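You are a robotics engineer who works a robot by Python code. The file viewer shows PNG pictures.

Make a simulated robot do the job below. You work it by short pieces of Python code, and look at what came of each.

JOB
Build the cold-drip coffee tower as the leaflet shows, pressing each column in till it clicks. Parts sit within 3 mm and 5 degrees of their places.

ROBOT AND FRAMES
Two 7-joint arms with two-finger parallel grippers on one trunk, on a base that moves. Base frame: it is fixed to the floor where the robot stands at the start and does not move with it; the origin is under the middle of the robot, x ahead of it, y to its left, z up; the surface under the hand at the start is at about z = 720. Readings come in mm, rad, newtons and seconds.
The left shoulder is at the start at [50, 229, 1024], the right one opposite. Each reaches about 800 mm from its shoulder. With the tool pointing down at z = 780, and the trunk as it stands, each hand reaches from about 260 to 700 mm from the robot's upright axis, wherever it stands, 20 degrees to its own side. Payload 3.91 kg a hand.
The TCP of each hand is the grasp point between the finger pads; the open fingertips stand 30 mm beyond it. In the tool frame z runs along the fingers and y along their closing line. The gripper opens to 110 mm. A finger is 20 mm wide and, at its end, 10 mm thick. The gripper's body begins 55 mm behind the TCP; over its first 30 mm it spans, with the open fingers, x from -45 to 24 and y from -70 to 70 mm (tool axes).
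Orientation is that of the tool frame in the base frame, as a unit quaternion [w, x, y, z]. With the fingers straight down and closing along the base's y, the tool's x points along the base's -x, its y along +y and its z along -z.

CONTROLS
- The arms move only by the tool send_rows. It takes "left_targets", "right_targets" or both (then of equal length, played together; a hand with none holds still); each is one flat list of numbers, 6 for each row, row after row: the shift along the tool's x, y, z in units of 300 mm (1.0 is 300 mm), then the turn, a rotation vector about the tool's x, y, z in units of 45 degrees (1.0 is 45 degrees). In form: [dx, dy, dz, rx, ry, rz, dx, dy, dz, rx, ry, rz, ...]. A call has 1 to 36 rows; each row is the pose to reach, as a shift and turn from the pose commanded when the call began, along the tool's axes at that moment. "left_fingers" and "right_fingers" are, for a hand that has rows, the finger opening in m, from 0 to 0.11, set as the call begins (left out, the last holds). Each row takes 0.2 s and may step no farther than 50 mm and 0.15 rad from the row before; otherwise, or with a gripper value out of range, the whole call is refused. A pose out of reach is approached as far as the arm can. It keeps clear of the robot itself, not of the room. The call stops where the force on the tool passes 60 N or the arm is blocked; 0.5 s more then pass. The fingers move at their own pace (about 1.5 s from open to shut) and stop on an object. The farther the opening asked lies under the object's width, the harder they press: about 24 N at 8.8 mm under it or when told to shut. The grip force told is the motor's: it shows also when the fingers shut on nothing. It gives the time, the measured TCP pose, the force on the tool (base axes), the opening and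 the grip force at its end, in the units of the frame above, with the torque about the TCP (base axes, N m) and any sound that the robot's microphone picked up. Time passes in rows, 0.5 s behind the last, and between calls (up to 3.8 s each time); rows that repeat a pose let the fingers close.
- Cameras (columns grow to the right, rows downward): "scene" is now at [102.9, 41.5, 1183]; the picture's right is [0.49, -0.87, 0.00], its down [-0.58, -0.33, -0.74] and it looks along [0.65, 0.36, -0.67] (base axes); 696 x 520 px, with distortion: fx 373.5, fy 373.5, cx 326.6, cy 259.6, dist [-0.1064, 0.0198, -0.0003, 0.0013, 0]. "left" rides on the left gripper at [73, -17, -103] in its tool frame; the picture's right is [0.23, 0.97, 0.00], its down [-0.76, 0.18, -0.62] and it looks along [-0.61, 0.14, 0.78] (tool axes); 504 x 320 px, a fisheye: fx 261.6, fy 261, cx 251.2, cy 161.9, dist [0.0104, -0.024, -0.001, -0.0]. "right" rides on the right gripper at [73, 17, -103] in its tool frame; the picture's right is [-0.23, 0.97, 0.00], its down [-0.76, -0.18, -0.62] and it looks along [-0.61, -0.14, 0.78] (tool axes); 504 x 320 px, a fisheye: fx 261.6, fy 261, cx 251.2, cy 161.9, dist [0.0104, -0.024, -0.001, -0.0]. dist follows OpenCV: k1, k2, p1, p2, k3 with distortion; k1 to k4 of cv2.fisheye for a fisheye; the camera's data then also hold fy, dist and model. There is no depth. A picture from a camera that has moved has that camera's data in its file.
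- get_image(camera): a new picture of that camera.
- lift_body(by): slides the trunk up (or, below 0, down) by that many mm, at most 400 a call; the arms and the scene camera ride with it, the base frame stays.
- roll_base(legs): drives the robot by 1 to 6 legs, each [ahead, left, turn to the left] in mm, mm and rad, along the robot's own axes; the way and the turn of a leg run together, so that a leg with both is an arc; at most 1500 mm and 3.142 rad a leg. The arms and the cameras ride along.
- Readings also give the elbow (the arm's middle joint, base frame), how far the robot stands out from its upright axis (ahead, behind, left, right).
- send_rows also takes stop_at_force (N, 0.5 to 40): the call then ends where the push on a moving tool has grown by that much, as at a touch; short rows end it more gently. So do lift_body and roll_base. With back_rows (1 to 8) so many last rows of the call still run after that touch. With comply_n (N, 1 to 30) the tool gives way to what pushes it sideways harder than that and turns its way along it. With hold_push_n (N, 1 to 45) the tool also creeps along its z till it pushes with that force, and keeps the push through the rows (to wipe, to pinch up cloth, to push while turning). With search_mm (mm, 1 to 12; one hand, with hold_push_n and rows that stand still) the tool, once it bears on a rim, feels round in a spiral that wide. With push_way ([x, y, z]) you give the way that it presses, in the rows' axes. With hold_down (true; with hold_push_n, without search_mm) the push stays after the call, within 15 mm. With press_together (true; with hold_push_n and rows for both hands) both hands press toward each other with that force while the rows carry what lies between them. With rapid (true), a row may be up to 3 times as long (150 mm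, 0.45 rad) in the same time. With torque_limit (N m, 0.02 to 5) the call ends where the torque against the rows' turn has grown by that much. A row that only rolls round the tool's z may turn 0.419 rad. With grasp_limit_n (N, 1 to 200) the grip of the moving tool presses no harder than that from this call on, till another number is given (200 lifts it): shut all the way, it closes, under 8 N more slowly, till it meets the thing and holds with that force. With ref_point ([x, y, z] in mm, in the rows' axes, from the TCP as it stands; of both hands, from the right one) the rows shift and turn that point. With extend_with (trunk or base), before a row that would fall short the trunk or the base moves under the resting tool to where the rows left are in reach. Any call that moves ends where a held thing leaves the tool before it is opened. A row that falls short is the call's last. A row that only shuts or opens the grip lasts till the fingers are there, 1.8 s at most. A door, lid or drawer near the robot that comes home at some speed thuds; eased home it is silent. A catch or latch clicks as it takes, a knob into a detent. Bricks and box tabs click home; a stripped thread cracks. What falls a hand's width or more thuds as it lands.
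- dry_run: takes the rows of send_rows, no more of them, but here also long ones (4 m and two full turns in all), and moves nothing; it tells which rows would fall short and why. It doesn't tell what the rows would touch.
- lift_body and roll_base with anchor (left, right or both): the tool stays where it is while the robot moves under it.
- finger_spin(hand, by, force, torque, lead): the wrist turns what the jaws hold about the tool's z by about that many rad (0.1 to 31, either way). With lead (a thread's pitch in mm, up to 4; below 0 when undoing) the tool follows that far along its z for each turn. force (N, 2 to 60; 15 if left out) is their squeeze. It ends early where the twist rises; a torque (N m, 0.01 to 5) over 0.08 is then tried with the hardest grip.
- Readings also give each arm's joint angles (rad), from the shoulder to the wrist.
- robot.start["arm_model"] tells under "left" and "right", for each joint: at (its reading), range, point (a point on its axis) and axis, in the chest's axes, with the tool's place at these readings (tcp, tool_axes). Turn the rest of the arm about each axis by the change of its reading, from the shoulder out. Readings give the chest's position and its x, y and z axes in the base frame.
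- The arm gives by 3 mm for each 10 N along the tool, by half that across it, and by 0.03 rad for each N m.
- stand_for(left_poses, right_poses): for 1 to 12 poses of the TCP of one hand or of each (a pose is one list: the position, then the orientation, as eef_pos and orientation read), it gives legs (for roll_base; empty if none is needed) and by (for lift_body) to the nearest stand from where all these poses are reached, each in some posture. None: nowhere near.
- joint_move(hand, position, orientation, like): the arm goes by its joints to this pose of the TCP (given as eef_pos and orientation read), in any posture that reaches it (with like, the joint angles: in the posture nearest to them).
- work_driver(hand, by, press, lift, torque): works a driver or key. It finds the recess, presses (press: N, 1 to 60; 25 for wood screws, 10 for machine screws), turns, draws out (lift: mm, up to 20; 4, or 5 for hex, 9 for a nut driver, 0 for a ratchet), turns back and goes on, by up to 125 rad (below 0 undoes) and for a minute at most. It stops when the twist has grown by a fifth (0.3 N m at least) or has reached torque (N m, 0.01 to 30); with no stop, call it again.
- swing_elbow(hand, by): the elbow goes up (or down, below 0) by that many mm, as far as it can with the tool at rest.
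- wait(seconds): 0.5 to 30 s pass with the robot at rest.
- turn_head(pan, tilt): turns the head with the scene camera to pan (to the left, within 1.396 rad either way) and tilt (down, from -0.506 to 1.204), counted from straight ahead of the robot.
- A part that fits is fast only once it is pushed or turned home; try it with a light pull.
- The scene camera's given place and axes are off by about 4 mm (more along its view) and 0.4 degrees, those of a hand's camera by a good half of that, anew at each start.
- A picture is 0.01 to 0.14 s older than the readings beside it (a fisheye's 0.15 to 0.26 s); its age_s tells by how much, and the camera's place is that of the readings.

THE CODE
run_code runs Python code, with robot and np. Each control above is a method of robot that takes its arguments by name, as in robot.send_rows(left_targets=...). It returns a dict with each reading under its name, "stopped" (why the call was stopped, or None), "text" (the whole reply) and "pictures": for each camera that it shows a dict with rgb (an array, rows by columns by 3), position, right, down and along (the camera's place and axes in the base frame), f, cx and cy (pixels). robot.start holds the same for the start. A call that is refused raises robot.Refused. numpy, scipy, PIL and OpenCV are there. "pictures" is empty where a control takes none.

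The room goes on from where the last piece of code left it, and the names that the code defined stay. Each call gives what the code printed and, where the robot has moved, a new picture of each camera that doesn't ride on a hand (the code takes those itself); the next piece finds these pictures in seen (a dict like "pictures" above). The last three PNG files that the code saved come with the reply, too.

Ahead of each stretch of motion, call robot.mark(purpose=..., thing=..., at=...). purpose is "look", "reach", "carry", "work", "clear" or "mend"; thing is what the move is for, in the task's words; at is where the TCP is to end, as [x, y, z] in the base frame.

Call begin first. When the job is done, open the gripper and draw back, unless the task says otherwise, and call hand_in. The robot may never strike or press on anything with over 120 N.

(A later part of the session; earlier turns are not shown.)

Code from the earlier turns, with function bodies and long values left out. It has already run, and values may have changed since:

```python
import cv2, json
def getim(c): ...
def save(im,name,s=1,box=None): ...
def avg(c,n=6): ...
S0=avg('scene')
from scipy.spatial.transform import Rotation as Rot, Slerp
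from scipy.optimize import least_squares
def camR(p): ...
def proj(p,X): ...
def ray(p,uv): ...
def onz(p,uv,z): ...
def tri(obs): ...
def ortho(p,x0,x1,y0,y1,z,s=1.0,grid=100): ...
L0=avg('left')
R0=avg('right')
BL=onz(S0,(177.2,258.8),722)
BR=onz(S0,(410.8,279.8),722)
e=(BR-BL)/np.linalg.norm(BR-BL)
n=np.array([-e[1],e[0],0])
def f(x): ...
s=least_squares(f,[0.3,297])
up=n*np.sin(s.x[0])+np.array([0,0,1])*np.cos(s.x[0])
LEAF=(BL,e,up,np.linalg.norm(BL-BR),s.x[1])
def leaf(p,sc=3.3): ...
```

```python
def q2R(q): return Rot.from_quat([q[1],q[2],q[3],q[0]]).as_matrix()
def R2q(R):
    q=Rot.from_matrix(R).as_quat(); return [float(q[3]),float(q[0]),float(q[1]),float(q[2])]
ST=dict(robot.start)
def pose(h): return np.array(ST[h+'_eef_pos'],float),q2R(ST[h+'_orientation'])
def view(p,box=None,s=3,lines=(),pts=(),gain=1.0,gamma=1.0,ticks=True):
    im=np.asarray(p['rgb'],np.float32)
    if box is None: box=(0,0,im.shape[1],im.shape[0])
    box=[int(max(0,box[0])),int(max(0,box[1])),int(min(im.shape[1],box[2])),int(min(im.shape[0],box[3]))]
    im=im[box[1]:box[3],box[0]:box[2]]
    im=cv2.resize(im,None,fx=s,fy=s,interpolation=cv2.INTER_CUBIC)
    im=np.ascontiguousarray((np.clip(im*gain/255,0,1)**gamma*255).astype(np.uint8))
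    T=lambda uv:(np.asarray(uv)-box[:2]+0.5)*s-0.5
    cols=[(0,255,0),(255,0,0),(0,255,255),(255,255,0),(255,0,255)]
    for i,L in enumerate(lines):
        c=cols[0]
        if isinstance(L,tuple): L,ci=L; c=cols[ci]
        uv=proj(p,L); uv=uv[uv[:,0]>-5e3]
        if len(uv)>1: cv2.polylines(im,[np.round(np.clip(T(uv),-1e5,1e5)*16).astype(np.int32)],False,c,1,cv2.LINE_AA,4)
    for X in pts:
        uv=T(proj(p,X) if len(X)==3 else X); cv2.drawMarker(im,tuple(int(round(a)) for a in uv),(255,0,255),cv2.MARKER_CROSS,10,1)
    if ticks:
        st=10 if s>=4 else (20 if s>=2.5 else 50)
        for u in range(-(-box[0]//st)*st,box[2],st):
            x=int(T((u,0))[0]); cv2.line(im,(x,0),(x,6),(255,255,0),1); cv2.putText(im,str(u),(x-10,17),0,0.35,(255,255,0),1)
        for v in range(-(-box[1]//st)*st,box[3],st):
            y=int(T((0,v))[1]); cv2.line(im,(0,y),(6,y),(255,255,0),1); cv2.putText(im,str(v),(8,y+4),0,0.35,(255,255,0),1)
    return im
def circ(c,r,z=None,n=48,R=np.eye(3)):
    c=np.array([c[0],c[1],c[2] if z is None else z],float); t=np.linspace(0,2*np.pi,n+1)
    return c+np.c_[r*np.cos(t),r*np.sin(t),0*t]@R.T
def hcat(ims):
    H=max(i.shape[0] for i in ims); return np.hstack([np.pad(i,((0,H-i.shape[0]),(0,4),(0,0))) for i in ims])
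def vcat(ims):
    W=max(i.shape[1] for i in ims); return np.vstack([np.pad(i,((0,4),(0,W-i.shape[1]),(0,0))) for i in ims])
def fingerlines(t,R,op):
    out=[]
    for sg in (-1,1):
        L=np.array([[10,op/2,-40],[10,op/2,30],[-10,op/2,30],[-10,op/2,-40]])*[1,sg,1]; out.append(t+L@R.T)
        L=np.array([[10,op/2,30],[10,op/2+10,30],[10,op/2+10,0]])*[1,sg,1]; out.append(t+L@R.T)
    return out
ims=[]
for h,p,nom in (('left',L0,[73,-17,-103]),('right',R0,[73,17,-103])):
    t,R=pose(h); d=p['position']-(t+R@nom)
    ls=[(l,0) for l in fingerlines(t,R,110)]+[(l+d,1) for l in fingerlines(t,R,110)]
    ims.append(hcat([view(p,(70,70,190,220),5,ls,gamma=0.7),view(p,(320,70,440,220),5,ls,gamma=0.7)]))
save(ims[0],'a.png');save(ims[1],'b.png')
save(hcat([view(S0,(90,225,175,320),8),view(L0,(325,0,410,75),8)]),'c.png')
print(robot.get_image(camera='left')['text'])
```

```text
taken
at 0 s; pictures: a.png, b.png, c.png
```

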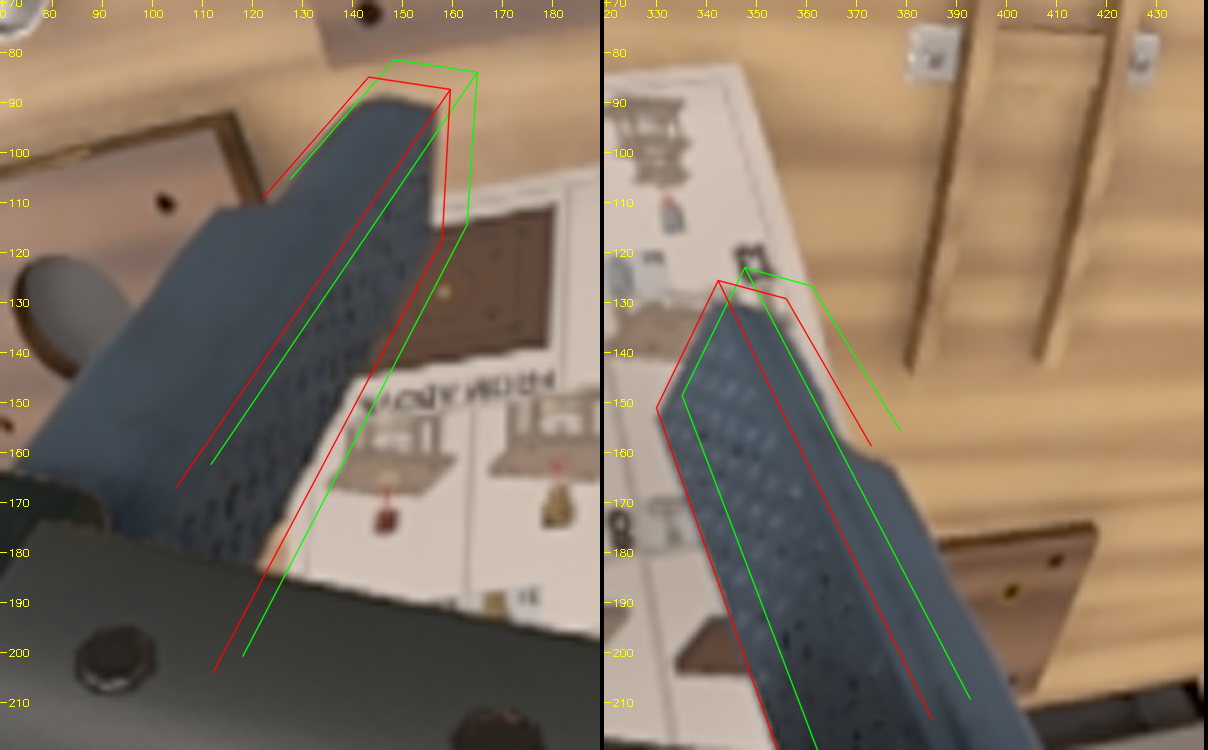

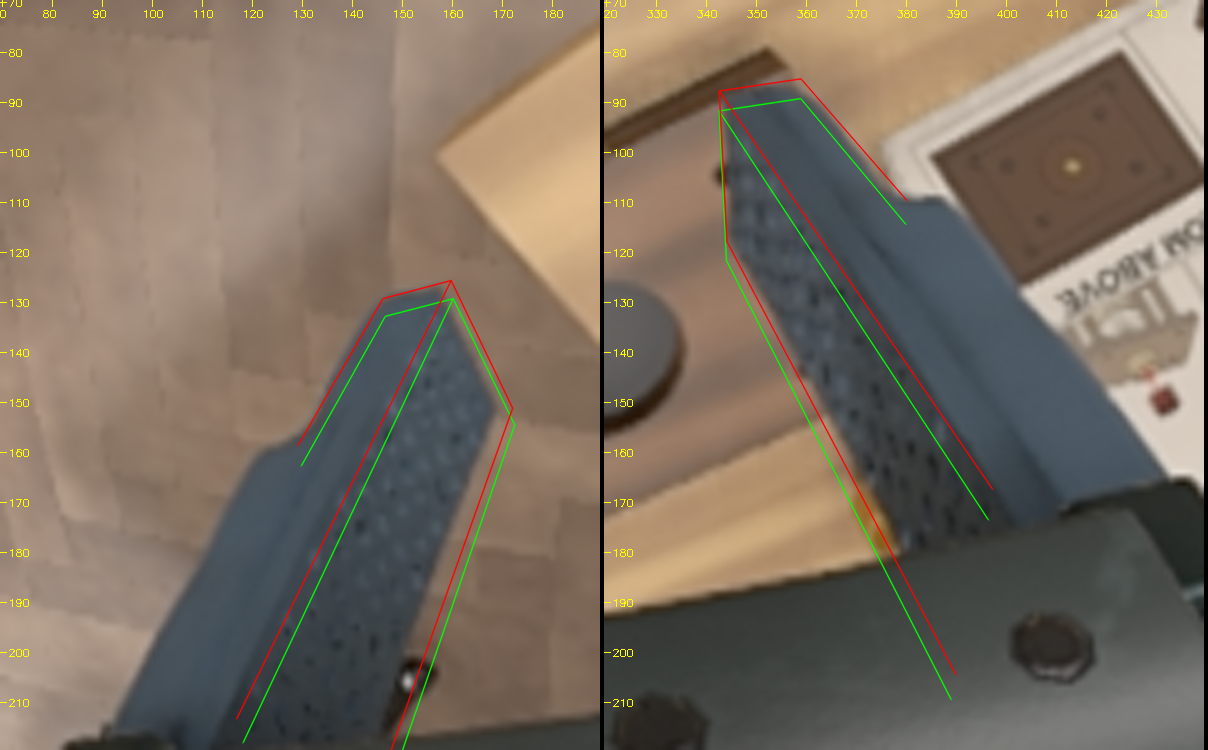

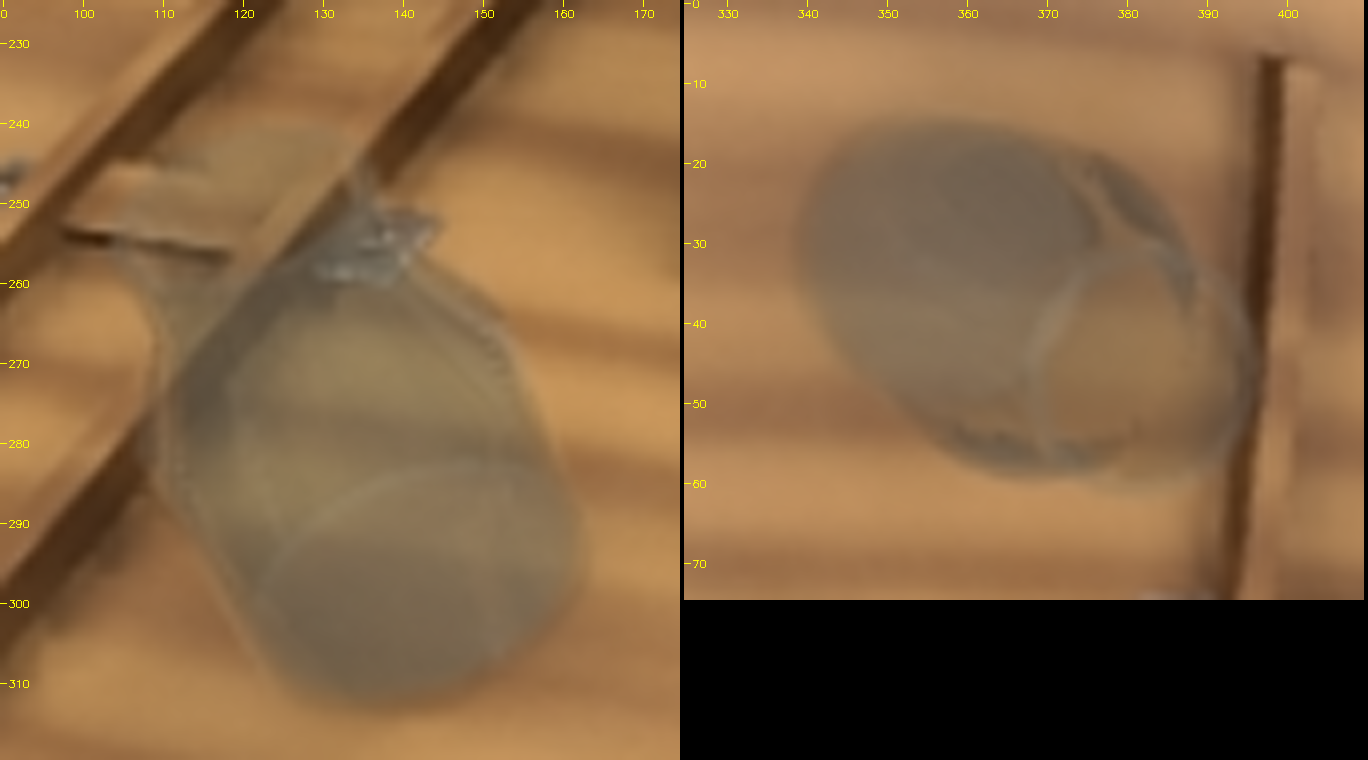

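```python
def gray(p): return np.asarray(p['rgb'],np.float32).mean(2)
def blob(p,uv,r=5,it=3):
    g=gray(p); uv=np.array(uv,float)
    for i in range(it):
        u,v=np.round(uv).astype(int); R_=int(r+2)
        U,V=np.meshgrid(np.arange(u-R_,u+R_+1),np.arange(v-R_,v+R_+1))
        w=g[V.clip(0,g.shape[0]-1),U.clip(0,g.shape[1]-1)]; d=np.hypot(U-uv[0],V-uv[1])
        bg=np.median(w[(d>r-0.5)&(d<r+1.5)]); lo=w[d<r].min()
        W=np.clip((bg-w)/(bg-lo)-0.25,0,0.5)*(d<r)
        uv=np.array([(W*U).sum(),(W*V).sum()])/W.sum()
    return uv
feat={'bNL':{'S':(450,289.3),'L':(103,110.3)},'bNR':{'S':(544,301),'L':(54,121),'R':(269.7,141.7)},'bFR':{'S':(530.6,260.8),'L':(71,155),'R':(293.3,175)},'bFL':{'S':(446,250.5)},
't1':{'S':(303.7,333),'L':(191,29.7)},'t2':{'S':(375,343.7),'L':(135.5,41.7),'R':(372,17.3)},'t3':{'S':(378.4,311.8),'L':(143.5,72),'R':(384.7,48.8)},'t4':{'S':(312.3,302.5),'L':(197.3,62.5),'R':(430,28.3)}}
PP={'S':S0,'L':L0,'R':R0}
F0={}
for k,o in feat.items():
    F0[k]={c:blob(PP[c],uv,5 if c=='S' else 4) for c,uv in o.items()}
    if len(o)>1: print(k,*tri([(PP[c],uv) for c,uv in F0[k].items()]))
    print('   ',[onz(PP[c],uv,742 if k[0]=='b' else 730) for c,uv in F0[k].items()])
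print('carafe top',tri([(S0,(120,253)),(L0,(382,45))]))
print('carafe bot',tri([(S0,(142,298)),(L0,(356,31))]))
c=onz(S0,(142,298),720); print(c)
c=np.array([315,513,720.])
ls=[circ(c,35),circ(c,35,790),circ(c,24,828)]
save(hcat([view(S0,(90,225,175,320),8,ls),view(L0,(325,0,410,75),8,ls)]),'c.png')
save(hcat([view(S0,(455,325,515,385),8),view(L0,(45,40,95,90),8),view(R0,(265,30,325,90),8)]),'b.png')
```

```text
bNL [559.54  70.64 746.79] [array([ 0., -0.]), array([ 0., -0.])]
    [array([564.52,  70.97, 742.  ]), array([562.61,  67.88, 742.  ])]
bNR [606.41 -70.62 747.14] [array([-1.3,  0.3]), array([-0.3, -0.6]), array([-0.2,  1.3])]
    [array([614.06, -73.77, 742.  ]), array([611.84, -74.8 , 742.  ]), array([607.12, -70.12, 742.  ])]
bFR [696.21 -38.73 747.75] [array([-1.1,  0.6]), array([-0.3, -0.4]), array([-0. ,  1.2])]
    [array([706.81, -41.38, 742.  ]), array([702.98, -42.91, 742.  ]), array([698.13, -38.2 , 742.  ])]
    [array([656.81, 103.5 , 742.  ])]
t1 [379.81 234.63 735.01] [array([ 1.2, -0.7]), array([ 0.9, -0.9])]
    [array([380.89, 237.64, 730.  ]), array([382.62, 232.52, 730.  ])]
t2 [413.12 135.96 734.11] [array([ 0.2, -0.2]), array([ 0.2, -1.2]), array([0.3, 1. ])]
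    [array([415.43, 136.96, 730.  ]), array([416.54, 134.02, 730.  ]), array([412.09, 137.43, 730.  ])]
t3 [469.43 155.62 734.85] [array([0.2, 0.1]), array([ 0.2, -1. ]), array([0.5, 1.1])]
    [array([473.39, 157.25, 730.  ]), array([473.53, 153.67, 730.  ]), array([468.99, 157.17, 730.  ])]
t4 [435.23 253.59 735.54] [array([0.9, 0.3]), array([ 0.5, -1.2]), array([0.8, 1.1])]
    [array([439.21, 257.89, 730.  ]), array([439.49, 252.28, 730.  ]), array([434.57, 255.74, 730.  ])]
carafe top (array([308.83, 509.78, 827.15]), [array([ 2.7, -0.2]), array([ 2.1, -1.2])])
carafe bot (array([308.76, 506.76, 729.42]), [array([ 2.8, -0.5]), array([ 2. , -1.3])])
[309.7  519.76 720.  ]
at 0 s; pictures: c.png, b.png
```

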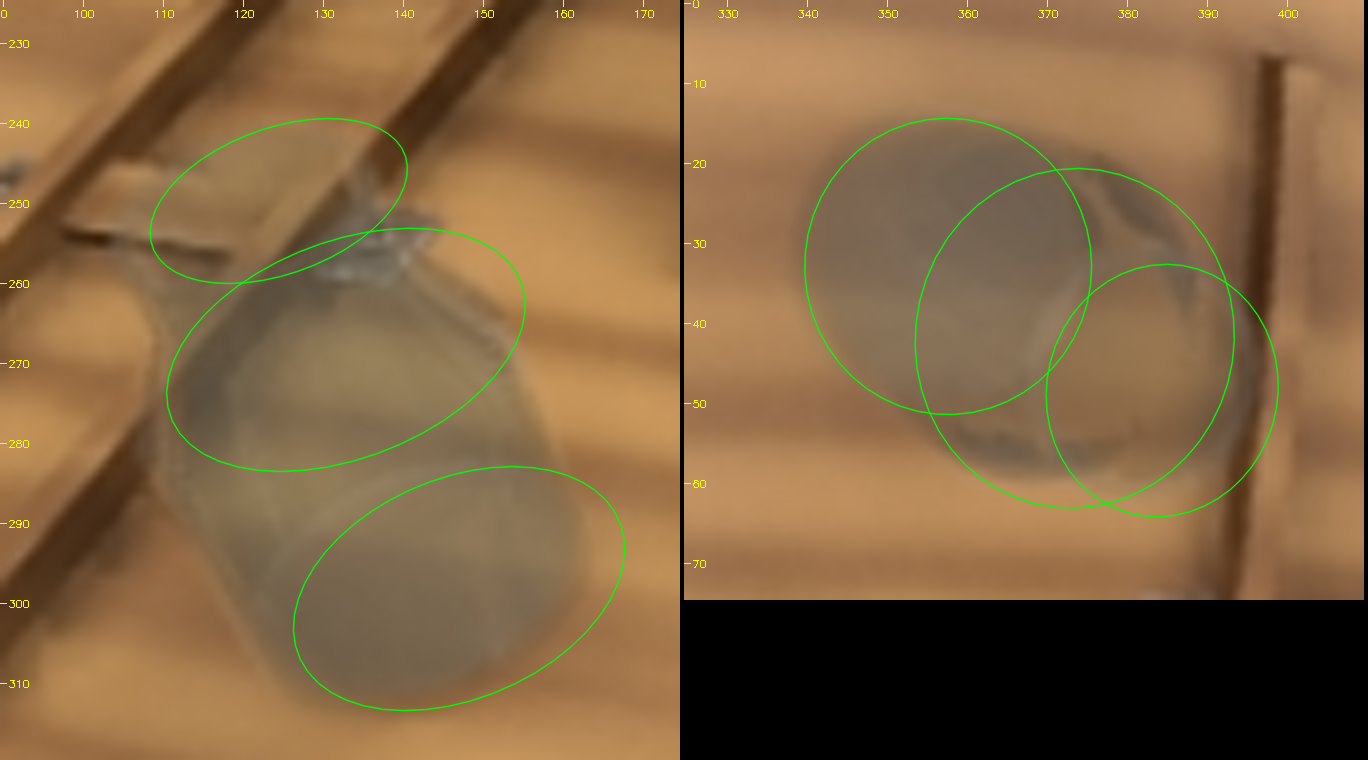

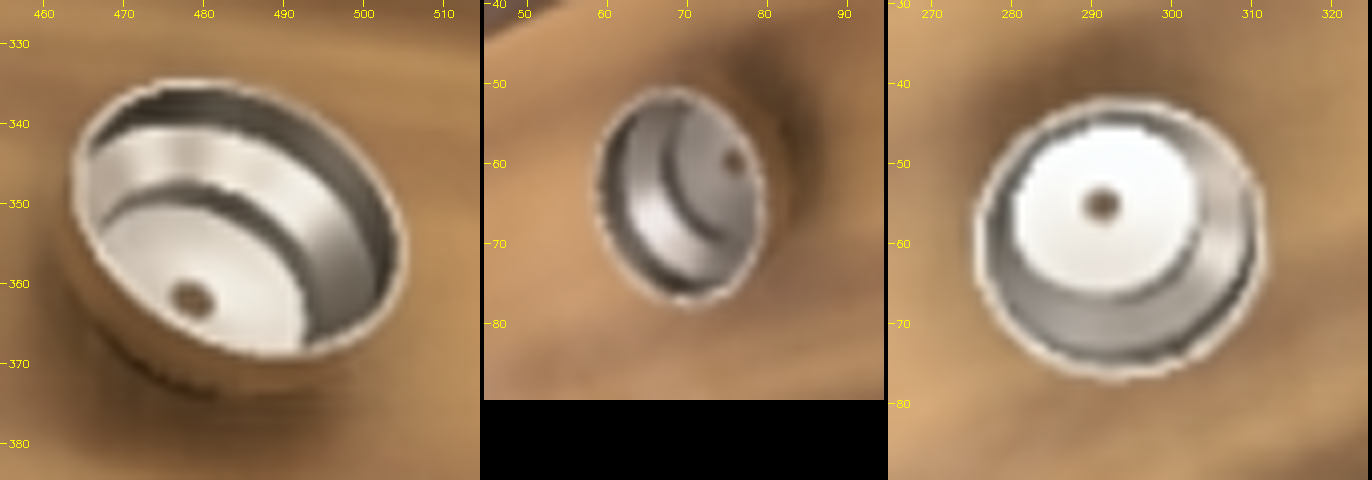

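```python
TH=np.radians(19.0); U=np.array([np.cos(TH),np.sin(TH),0]); V=np.array([-np.sin(TH),np.cos(TH),0]); Z=np.array([0,0,1.])
def W(u,v,z=0): return u*U+v*V+z*Z
def uvz(p):
    p=np.asarray(p,float)
    if p.shape[-1]==2: p=np.r_[p,0]
    return p@np.array([U,V,Z]).T
def Rz(d): return Rot.from_euler('z',d,degrees=True).as_matrix()
def down(yaw,tilt=0):  # tilt>0: fingers lean away from the camera side
    return Rz(yaw)@Rot.from_euler('y',-tilt,degrees=True).as_matrix()@np.diag([-1.,1,-1])
def yawof(R): return np.degrees(np.arctan2(-R[0,1],R[1,1]))
def P7(p,R): return [float(a) for a in p]+R2q(R)
def apply_legs(legs,st=None):
    x,y,h=ST['robot x, y, heading'] if st is None else st
    for a,l,t in legs:
        if abs(t)>1e-6:
            s,c=np.sin(t)/t,(1-np.cos(t))/t; a,l=s*a-c*l,c*a+s*l
        x+=a*np.cos(h)-l*np.sin(h); y+=a*np.sin(h)+l*np.cos(h); h+=t
    return x,y,h
def sf(L=None,R=None):
    kw={}
    if L: kw['left_poses']=[P7(*a) for a in L]
    if R: kw['right_poses']=[P7(*a) for a in R]
    r=robot.stand_for(**kw)
    print(r['text'])
    if r.get('legs') is not None:
        x,y,h=apply_legs(r['legs']); print('   -> u,v',uvz([x,y])[:2],'heading',round(np.degrees(h),1))
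    return r
r=sf(L=[(W(870,510,755),down(19+90))]); print(r)
r=sf(L=[(W(846,200,850),down(19)),(W(846,200,1000),down(19))])
r=sf(L=[(W(846,-85,850),down(19)),(W(846,200,850),down(19)),(W(550,-265,880),down(19))])
r=sf(R=[(W(920,-180,755),down(19)),(W(600,-190,1250),down(19))])
r=sf(L=[(W(600,-190,810),down(19))],R=[(W(600,-190,880),down(19)),(W(436,-152,760),down(19))])
```

```text
legs: [[0.0, 525.0, 0.0], [0.0, 0.0, -1.047]]
by: 0.0
   -> u,v [169.31 494.41] heading -59.8
{'stopped': None, 'text': 'legs: [[0.0, 525.0, 0.0], [0.0, 0.0, -1.047]]\nby: 0.0', 'legs': [[0.0, 525.0, 0.0], [0.0, 0.0, -1.047]], 'by': 0.0, 'pictures': {}}
legs: [[150.0, 75.0, 0.0], [0.0, 0.0, -0.524]]
by: 0.0
   -> u,v [166.06  20.08] heading -29.9
legs: [[150.0, 75.0, 0.0], [0.0, 0.0, -0.524]]
by: 0.0
   -> u,v [166.06  20.08] heading -29.9
legs: [[150.0, 75.0, 0.0], [0.0, 0.0, 1.047]]
by: 0.0
   -> u,v [166.06  20.08] heading 60.2
legs: [[150.0, 0.0, 0.0]]
by: 0.0
   -> u,v [141.85 -50.91] heading 0.2
at 0 s; pictures: scene
```

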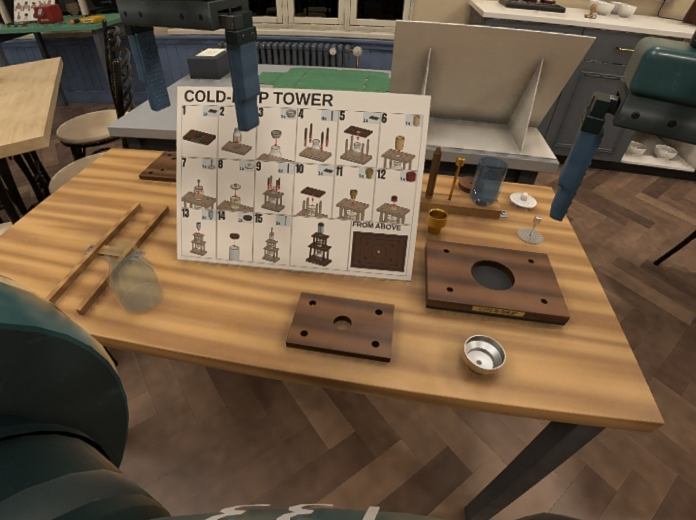

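```python
LOG=[]; PICS={}
CMD={h:pose(h) for h in ('left','right')}
def upd(r,h=None,quiet=False):
    for k,v in r.items():
        if k!='pictures': ST[k]=v
    LOG.append({k:v for k,v in r.items() if k!='pictures'})
    if not quiet:
        skip=('chest','stands out','head pan')
        o='right' if h=='left' else ('left' if h=='right' else '###')
        print(' | '.join(l for l in r['text'].split('\n') if not l.startswith(o) and not l.startswith(skip)))
    return r
def snap(c,name,n=3):
    p=avg(c,n); p['cam']=c; p['st']={k:v for k,v in ST.items() if k not in('pictures','arm_model')}
    if c!='scene': p['tcp']=pose(c); p['cmd']=CMD[c]
    PICS[name]=p; return p
for nm,p,c in (('S0',S0,'scene'),('L0',L0,'left'),('R0',R0,'right')):
    p['cam']=c; p['st']={k:v for k,v in ST.items() if k not in('pictures','arm_model')}
    if c!='scene': p['tcp']=pose(c); p['cmd']=CMD[c]
    PICS[nm]=p
def plan(start,wps,vmax=42,wmax=0.13,rad=40,acc=14,vend=None):
    P=[np.array(start[0],float)];Rs=[start[1]]
    for w in wps:
        if isinstance(w,tuple): P.append(np.array(w[0],float)); Rs.append(w[1])
        else: P.append(np.array(w,float)); Rs.append(None)
    if Rs[-1] is None: Rs[-1]=[r for r in Rs if r is not None][-1]
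    P=np.array(P); seg=np.linalg.norm(np.diff(P,axis=0),axis=1)+1e-6; cum=np.r_[0,np.cumsum(seg)]
    ki=[i for i,r in enumerate(Rs) if r is not None]
    sl=Slerp(cum[ki],Rot.from_matrix([Rs[i] for i in ki]))
    s=np.unique(np.r_[np.linspace(0,cum[-1],800)]); X=np.stack([np.interp(s,cum,P[:,k]) for k in range(3)],1)
    rads=rad if hasattr(rad,'__len__') else [rad]*len(P)
    for i in range(1,len(P)-1):
        r=min(rads[i-1],seg[i-1]*(0.5 if i>1 else 0.9),seg[i]*(0.5 if i<len(P)-2 else 0.9))
        if r<1e-3: continue
        m=np.abs(s-cum[i])<r; t=((s[m]-cum[i]+r)/(2*r))[:,None]
        a=P[i]+(P[i-1]-P[i])*r/seg[i-1]; b=P[i]+(P[i+1]-P[i])*r/seg[i]
        X[m]=(1-t)**2*a+2*t*(1-t)*P[i]+t**2*b
    RR=sl(s.clip(0,cum[-1]))
    ds=np.maximum(np.linalg.norm(np.diff(X,axis=0),axis=1),(RR[:-1].inv()*RR[1:]).magnitude()*vmax/wmax)+1e-9
    c=np.r_[0,np.cumsum(ds)]; cm=(c[1:]+c[:-1])/2
    v=np.minimum(vmax,np.minimum(np.sqrt(2*acc*cm),np.sqrt(2*acc*(c[-1]-cm))))
    t=np.r_[0,np.cumsum(ds/v)]; n=max(1,int(np.ceil(t[-1])))
    sq=np.interp(np.arange(1,n+1)*t[-1]/n,t,s).clip(0,cum[-1])
    return [(np.array([np.interp(a,s,X[:,k]) for k in range(3)]),sl(a).as_matrix()) for a in sq]
def torows(start,poses):
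    p0,R0_=start; out=[]
    for p,R in poses:
        out+=list(R0_.T@(p-p0)/300)+list(Rot.from_matrix(R0_.T@R).as_rotvec()/(np.pi/4))
    return [float(a) for a in out]
def send(h,poses,fing=None,quiet=False,**kw):
    assert len(poses)<=36,len(poses)
    a={h+'_targets':torows(CMD[h],poses)}
    if fing is not None: a[h+'_fingers']=fing/1000
    r=upd(robot.send_rows(**a,**kw),h,quiet)
    CMD[h]=(poses[-1][0].copy(),poses[-1][1].copy())
    if r['stopped'] or 'hold_push_n' in kw or 'comply_n' in kw: CMD[h]=pose(h)
    LOG[-1]['cmd']=(h,CMD[h])
    if not quiet:
        p,R=pose(h); print('   meas-cmd',p-CMD[h][0],np.degrees(Rot.from_matrix(R@CMD[h][1].T).as_rotvec()))
    return r
def go(h,wps,fing=None,vmax=42,wmax=0.13,rad=40,acc=14,hold=0,**kw):
    ps=plan(CMD[h],wps,vmax,wmax,rad,acc); ps+= [ps[-1]]*hold
    return send(h,ps,fing,**kw)
def dry(h,wps,**kw):
    ps=plan(CMD[h],wps,**kw); n=len(ps)
    if n>36: ps=[ps[int(round(i))] for i in np.linspace(0,n-1,36)]
    r=robot.dry_run(**{h+'_targets':torows(CMD[h],ps)}); print('dry',n,r['text']); return r
def mark(purpose,thing,at): robot.mark(purpose=purpose,thing=thing,at=[round(float(a),1) for a in at])
def camrel(p):
    t,R=p['tcp']; return R.T@(p['position']-t), R.T@camR(p)
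car=np.array([312,513,720.])
dry('left',[(car+Z*170,down(25)),car+Z*75])
mark('reach','carafe',car+Z*75)
go('left',[(car+Z*230,down(25)),car+Z*165])
L1=snap('left','L1'); S1=snap('scene','S1')
print(camrel(L0),camrel(L1))
ls=[circ(car,35),circ(car,35,785),circ(car,24,827)]
save(view(L1,None,2.5,ls),'a.png')
```

```text
dry 12 every row is in reach
clock: 2.4 | left_eef_pos: [313.3, 510.1, 885.4] | left_orientation: [-0.001, -0.216, 0.976, 0.002] | left_force: [0.0, -0.3, -0.8] | left_torque: [-0.01, 0.03, 0.02] | left_opening: 110.4 | left_finger_force: 0.1 | left_joint angles: [0.571, 1.901, -0.641, 1.894, 1.819, -1.447, 0.552] | left_elbow: [18.2, 524.8, 1107.5] | left joints allow a turn about the tool's z of: [3.491, -2.967] | trunk travel left (down, up): [-244.0, 259.0] | robot x, y, heading: [0.7, -2.4, 0.003]
   meas-cmd [ 1.3 -2.9  0.4] [ 0.2   0.16 -0.04]
(array([  70.6,  -19.9, -103.5]), array([[ 0.23, -0.76, -0.61],
       [ 0.97,  0.18,  0.14],
       [ 0.  , -0.62,  0.78]])) (array([  72.54,  -17.24, -104.2 ]), array([[ 0.23, -0.76, -0.61],
       [ 0.97,  0.18,  0.14],
       [-0.  , -0.62,  0.78]]))
at 3 s; pictures: scene, a.png
```

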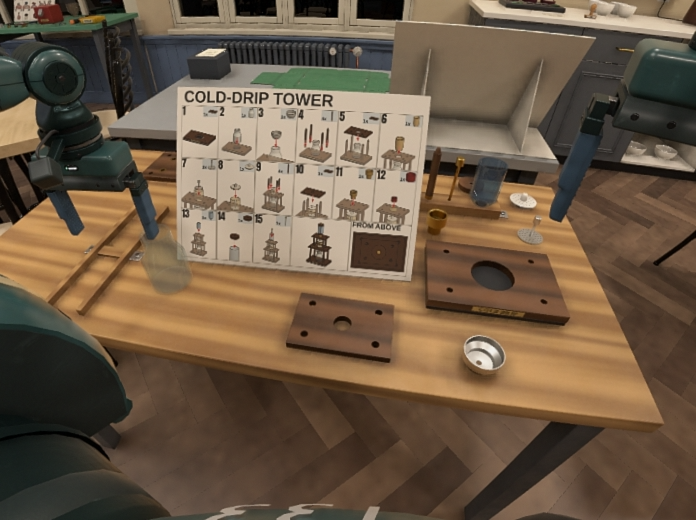

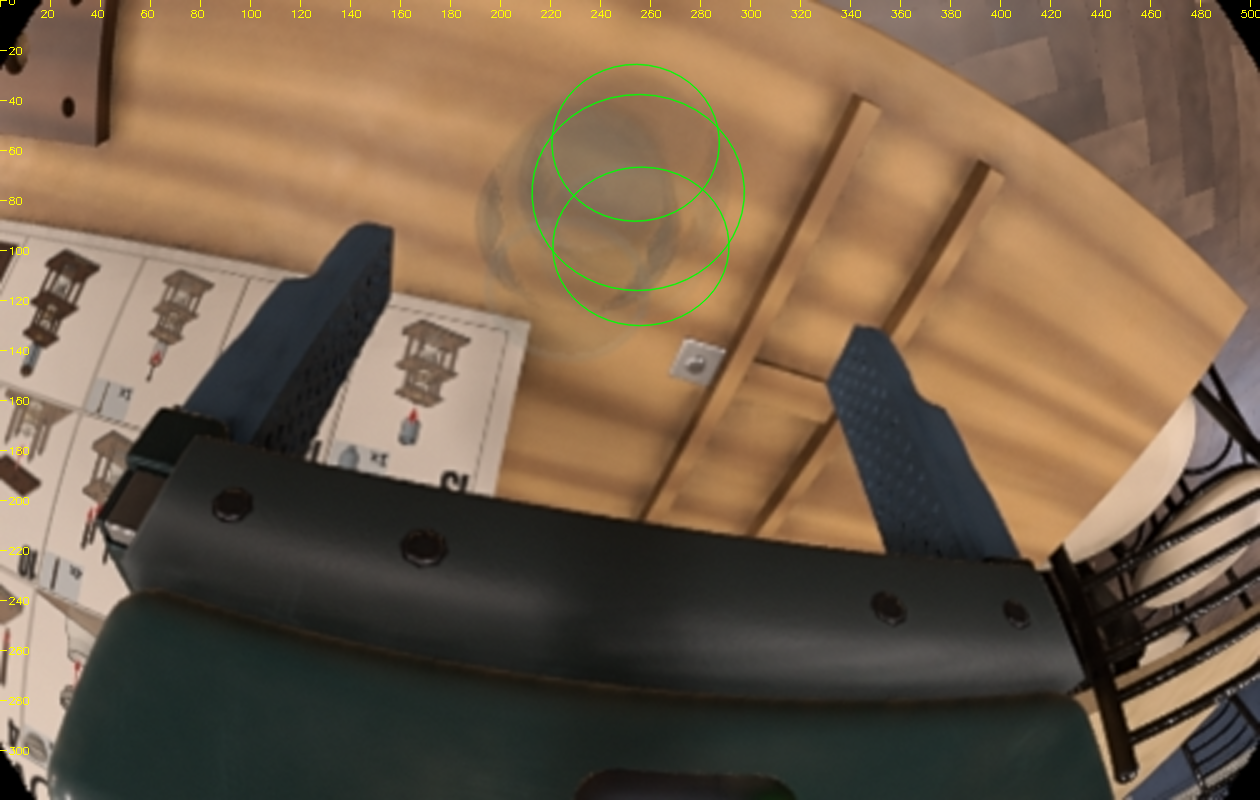

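```python
S2=snap('scene','S2'); L2=snap('left','L2')
save(hcat([view(S0,(90,190,210,325),4),view(S1,(90,190,210,325),4),view(S2,(90,190,210,325),4)]),'a.png')
save(hcat([view(L1,(170,20,310,160),5),view(L2,(170,20,310,160),5)]),'b.png')
d=np.abs(S2['rgb']-S0['rgb']).sum(2)
save(np.stack([d*3]*3,-1),'c.png',2)
print(S0['position'],S2['position'],L1['position'],L2['position'])
```

```text
[ 102.9   41.5 1183. ] [ 102.9   41.5 1184. ] [255.1 463.5 989.6] [255.1 463.5 989.6]
at 3 s; pictures: a.png, b.png, c.png
```

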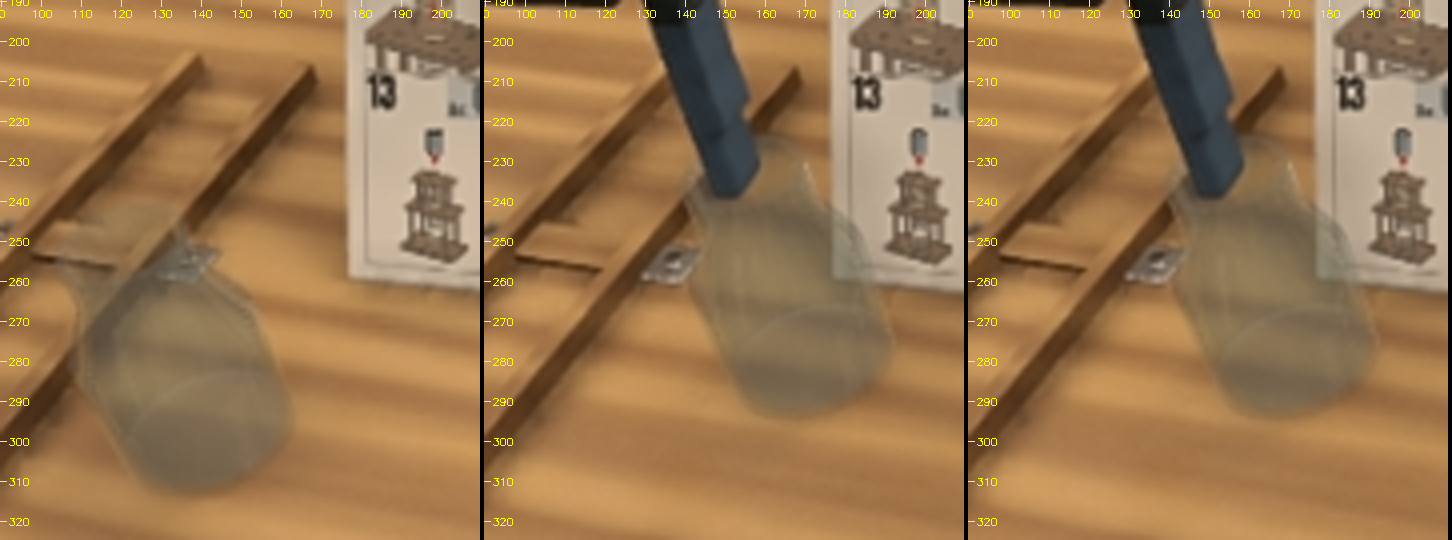

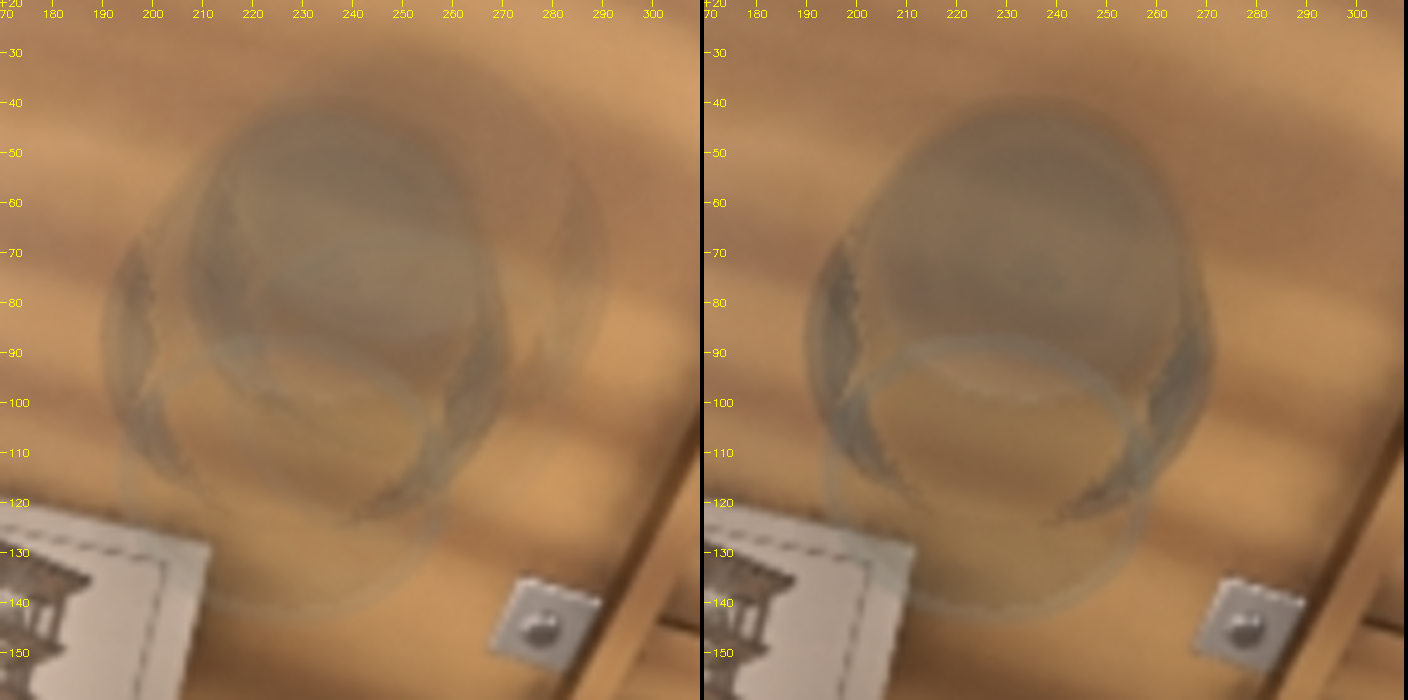

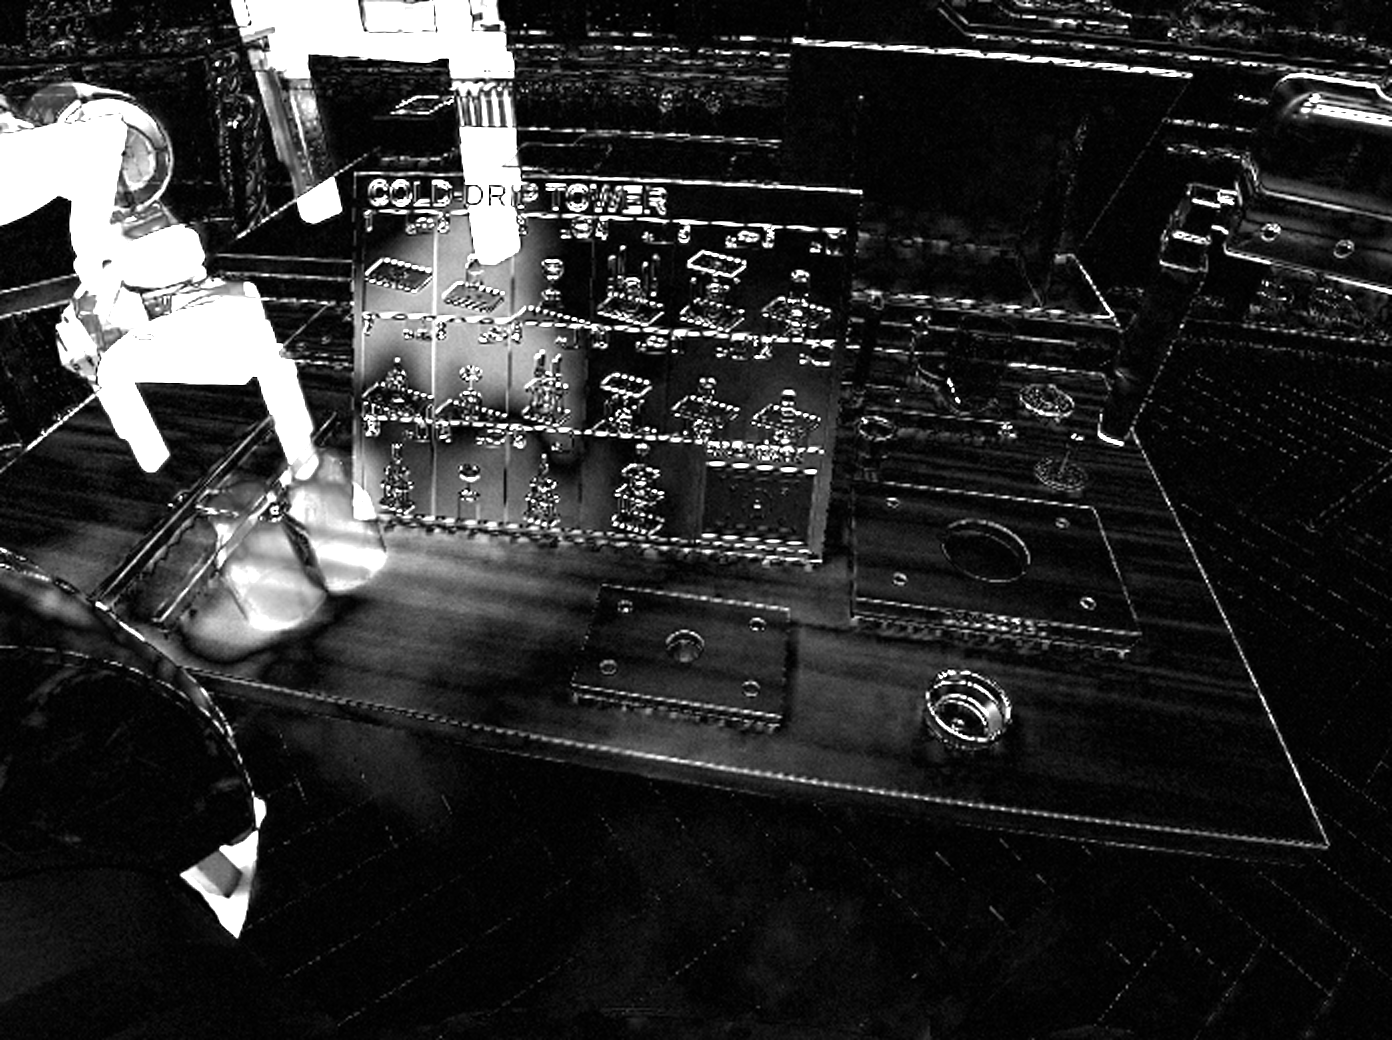

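```python
def mount(h):
    s=1 if h=='left' else -1
    r=np.array([s*0.2268,0.9739,0]); a=np.array([-0.6076,s*0.1415,0.7815]); d=np.cross(a,r)
    R=np.array([r,d,a]).T; u,_,vt=np.linalg.svd(R)
    return np.array([73,-s*17,-103.]),u@vt
MG={h:mount(h) for h in ('left','right')}
def tcp_of(p,h):
    g=p.get('given',p)
    R=camR(g)@MG[h][1].T; return g['position']-R@MG[h][0],R
MLOG={'left':[],'right':[]}
def rpose(h): return np.array(ST[h+'_eef_pos'],float),q2R(ST[h+'_orientation'])
def pose(h):
    p=getim(h); t,R=rpose(h); MLOG[h].append((R.T@(p['position']-t),R.T@camR(p)))
    return tcp_of(p,h)
CAL={c:np.zeros(6) for c in ('left','right','scene')}
def cal(p,x=None):
    if 'given' not in p: p['given']={k:p[k] for k in ('position','right','down','along')}
    g=p['given']; x=CAL[p['cam']] if x is None else x
    R=camR(g); p['position']=g['position']+R@x[:3]
    R=R@Rot.from_rotvec(x[3:6]*1e-3).as_matrix(); p['right'],p['down'],p['along']=R.T
    return p
def snap(c,name,n=3):
    getim(c)
    ps=[getim(c) for i in range(n)]
    p=dict(ps[-1]); p['rgb']=np.mean([q['rgb'].astype(np.float32) for q in ps],0)
    p['cam']=c; p['st']={k:v for k,v in ST.items() if k not in('pictures','arm_model')}
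    if c!='scene': p['tcp']=tcp_of(p,c)
    PICS[name]=cal(p); return p
for p in PICS.values():
    if p['cam']!='scene': p['tcp']=tcp_of(p,p['cam'])
    cal(p)
def sync(h): CMD[h]=pose(h); return CMD[h]
print(sync('left'),sync('right'))
def cdist(p,uvs,L):
    q=proj(p,L); uvs=np.asarray(uvs,float); a=q[:-1]; d=q[1:]-a
    t=np.clip(((uvs[:,None]-a)*d).sum(2)/((d*d).sum(1)+1e-12),0,1)
    e=uvs[:,None]-(a+t[...,None]*d); n=np.linalg.norm(e,axis=2); i=n.argmin(1); k=np.arange(len(uvs))
    return n[k,i]*np.sign(d[i,0]*e[k,i,1]-d[i,1]*e[k,i,0])
def f(x):
    return np.r_[cdist(L2,[(194,116),(227,144),(259,115),(227,86),(203,135)],circ(x[:2],x[2],x[3],96)),
      cdist(L2,[(234,38),(215,44),(254,46),(232,100)],circ(x[:2],x[4],722,96)),
      0.5*cdist(S2,[(138.5,238),(160,223),(170,230)],circ(x[:2],x[2],x[3],96)),
      0.5*cdist(S2,[(168,294.5),(192.5,276),(173,266)],circ(x[:2],x[4],722,96))]
s=least_squares(f,[340,500,23,825,35]); print(s.x,s.fun)
car=np.r_[s.x[:2],720]
ls=[circ(car,s.x[4],722),circ(car,35,780),circ(car,s.x[2],s.x[3])]
save(hcat([view(L2,(170,20,310,160),5,ls),view(S2,(110,200,210,310),6,ls)]),'a.png')
```

```text
(array([313.69, 509.88, 886.43]), array([[-0.91, -0.42, -0.  ],
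       [-0.42,  0.91,  0.  ],
       [ 0.  ,  0.  , -1.  ]])) (array([ 410.59,  -59.16, 1035.58]), array([[-1., -0., -0.],
       [-0.,  1.,  0.],
       [ 0.,  0., -1.]]))
[338.67 505.3   24.66 821.41  37.14] [-2.36 -0.6   0.46 -0.08 -1.26  1.18 -0.39  0.06 -3.74 -0.21  7.82  8.28 -3.57  6.51  4.78]
at 3 s; pictures: a.png
```

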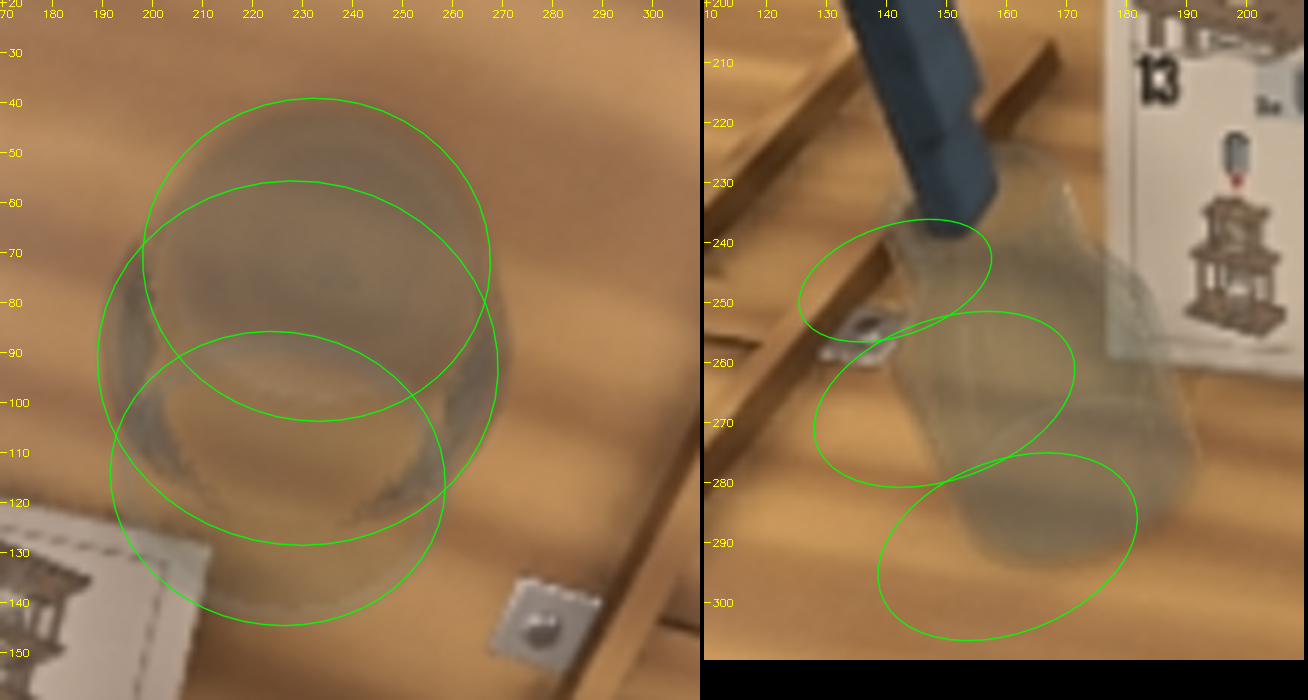

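```python
upd(robot.wait(seconds=1.0),'left')
S2=snap('scene','S2'); L2=snap('left','L2')
save(hcat([view(L2,(130,20,290,190),5,ls),view(S2,(110,190,220,310),6,ls)]),'a.png')
print(L2['tcp'])
```

```text
clock: 3.6 | left_eef_pos: [313.4, 510.0, 885.9] | left_orientation: [-0.001, -0.216, 0.976, 0.002] | left_force: [0.3, -0.3, -0.7] | left_mean force: [0.01, 0.12, -0.01] | left_torque: [-0.01, -0.03, 0.02] | left_opening: 110.4 | left_finger_force: 0.1 | left_joint angles: [0.571, 1.901, -0.639, 1.894, 1.819, -1.449, 0.552] | left_elbow: [18.2, 524.8, 1107.5] | trunk travel left (down, up): [-244.0, 259.0] | robot x, y, heading: [0.7, -2.4, 0.003]
(array([313.83, 509.91, 886.77]), array([[-0.91, -0.42, -0.  ],
       [-0.42,  0.91,  0.  ],
       [ 0.  ,  0.  , -1.  ]]))
at 4 s; pictures: scene, a.png
```

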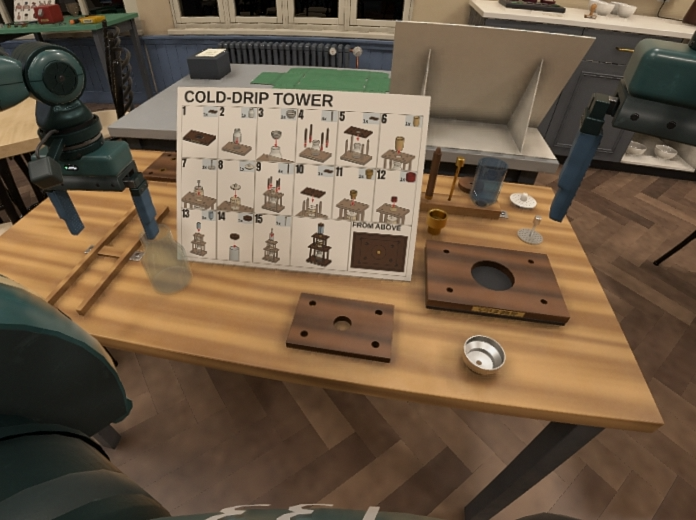

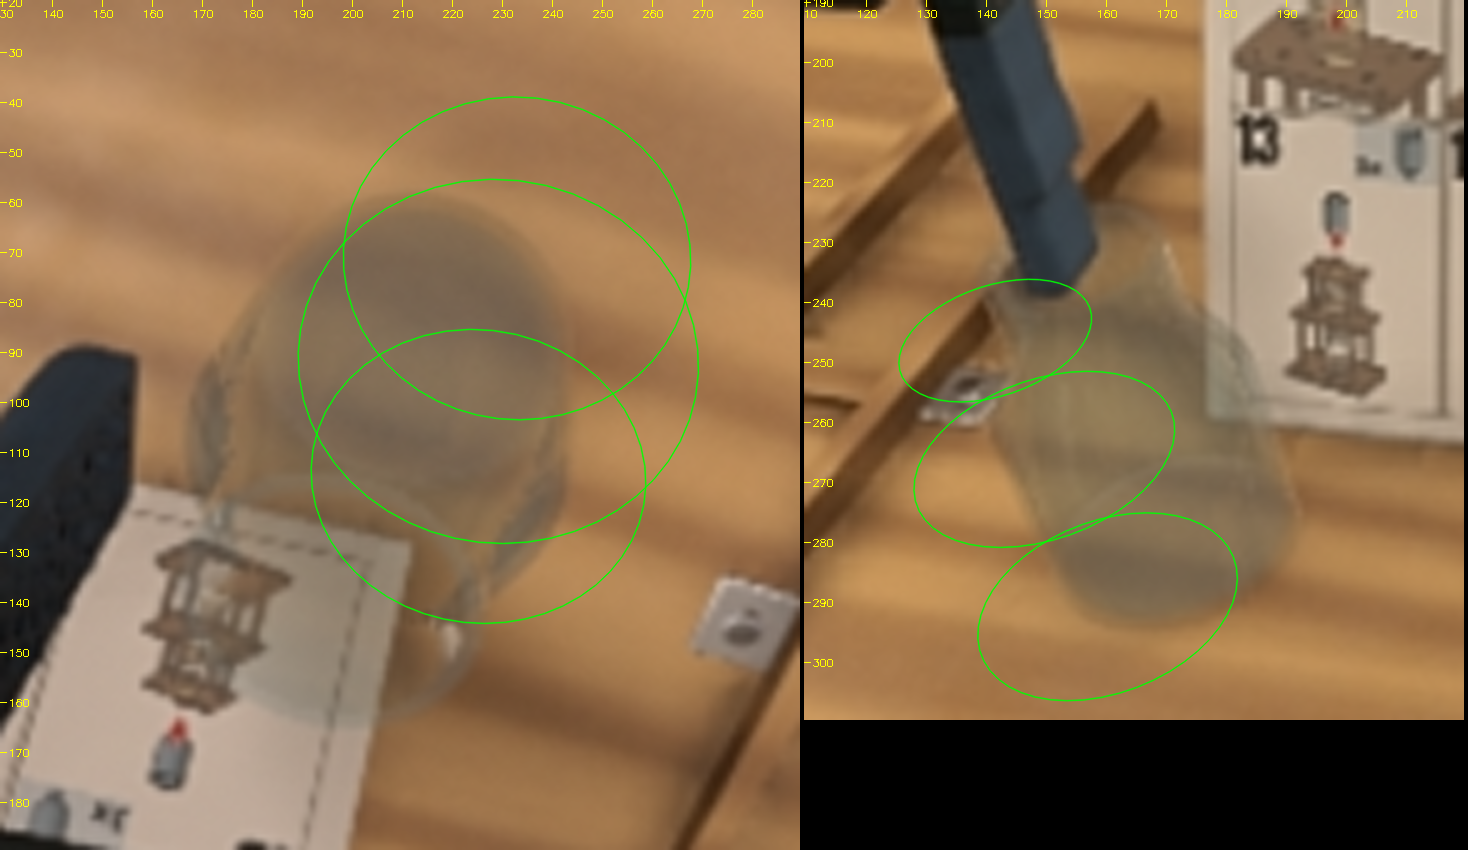

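```python
def f(x):
    return np.r_[cdist(L2,[(226,145),(200,165.5),(193,114),(218,160),(214,121),(180,159)],circ(x[:2],x[2],x[3],96)),
      cdist(L2,[(212,59),(232,67),(243.5,86),(195,63.5),(213,117.5)],circ(x[:2],x[4],722,96)),
      0.5*cdist(S2,[(138.5,238),(160,223),(170,230)],circ(x[:2],x[2],x[3],96)),
      0.5*cdist(S2,[(168,294.5),(192.5,276),(173,266)],circ(x[:2],x[4],722,96))]
s=least_squares(f,[360,490,23,825,35]); print(s.x,s.fun)
car=np.r_[s.x[:2],720]; print(uvz(car))
ls=[circ(car,s.x[4],722),circ(car,35,785),circ(car,s.x[2],s.x[3])]
save(hcat([view(L2,(130,20,290,190),5,ls),view(S2,(110,190,220,310),6,ls)]),'a.png')
```

```text
[368.   498.97  23.68 825.4   34.84] [-0.64  0.07  0.47  0.22 -0.13 -0.55  0.32 -0.71 -0.28  0.31  0.72  2.02  1.51 -0.94 -0.43 -1.07  1.15]
[510.4  351.98 720.  ]
at 4 s; pictures: a.png
```

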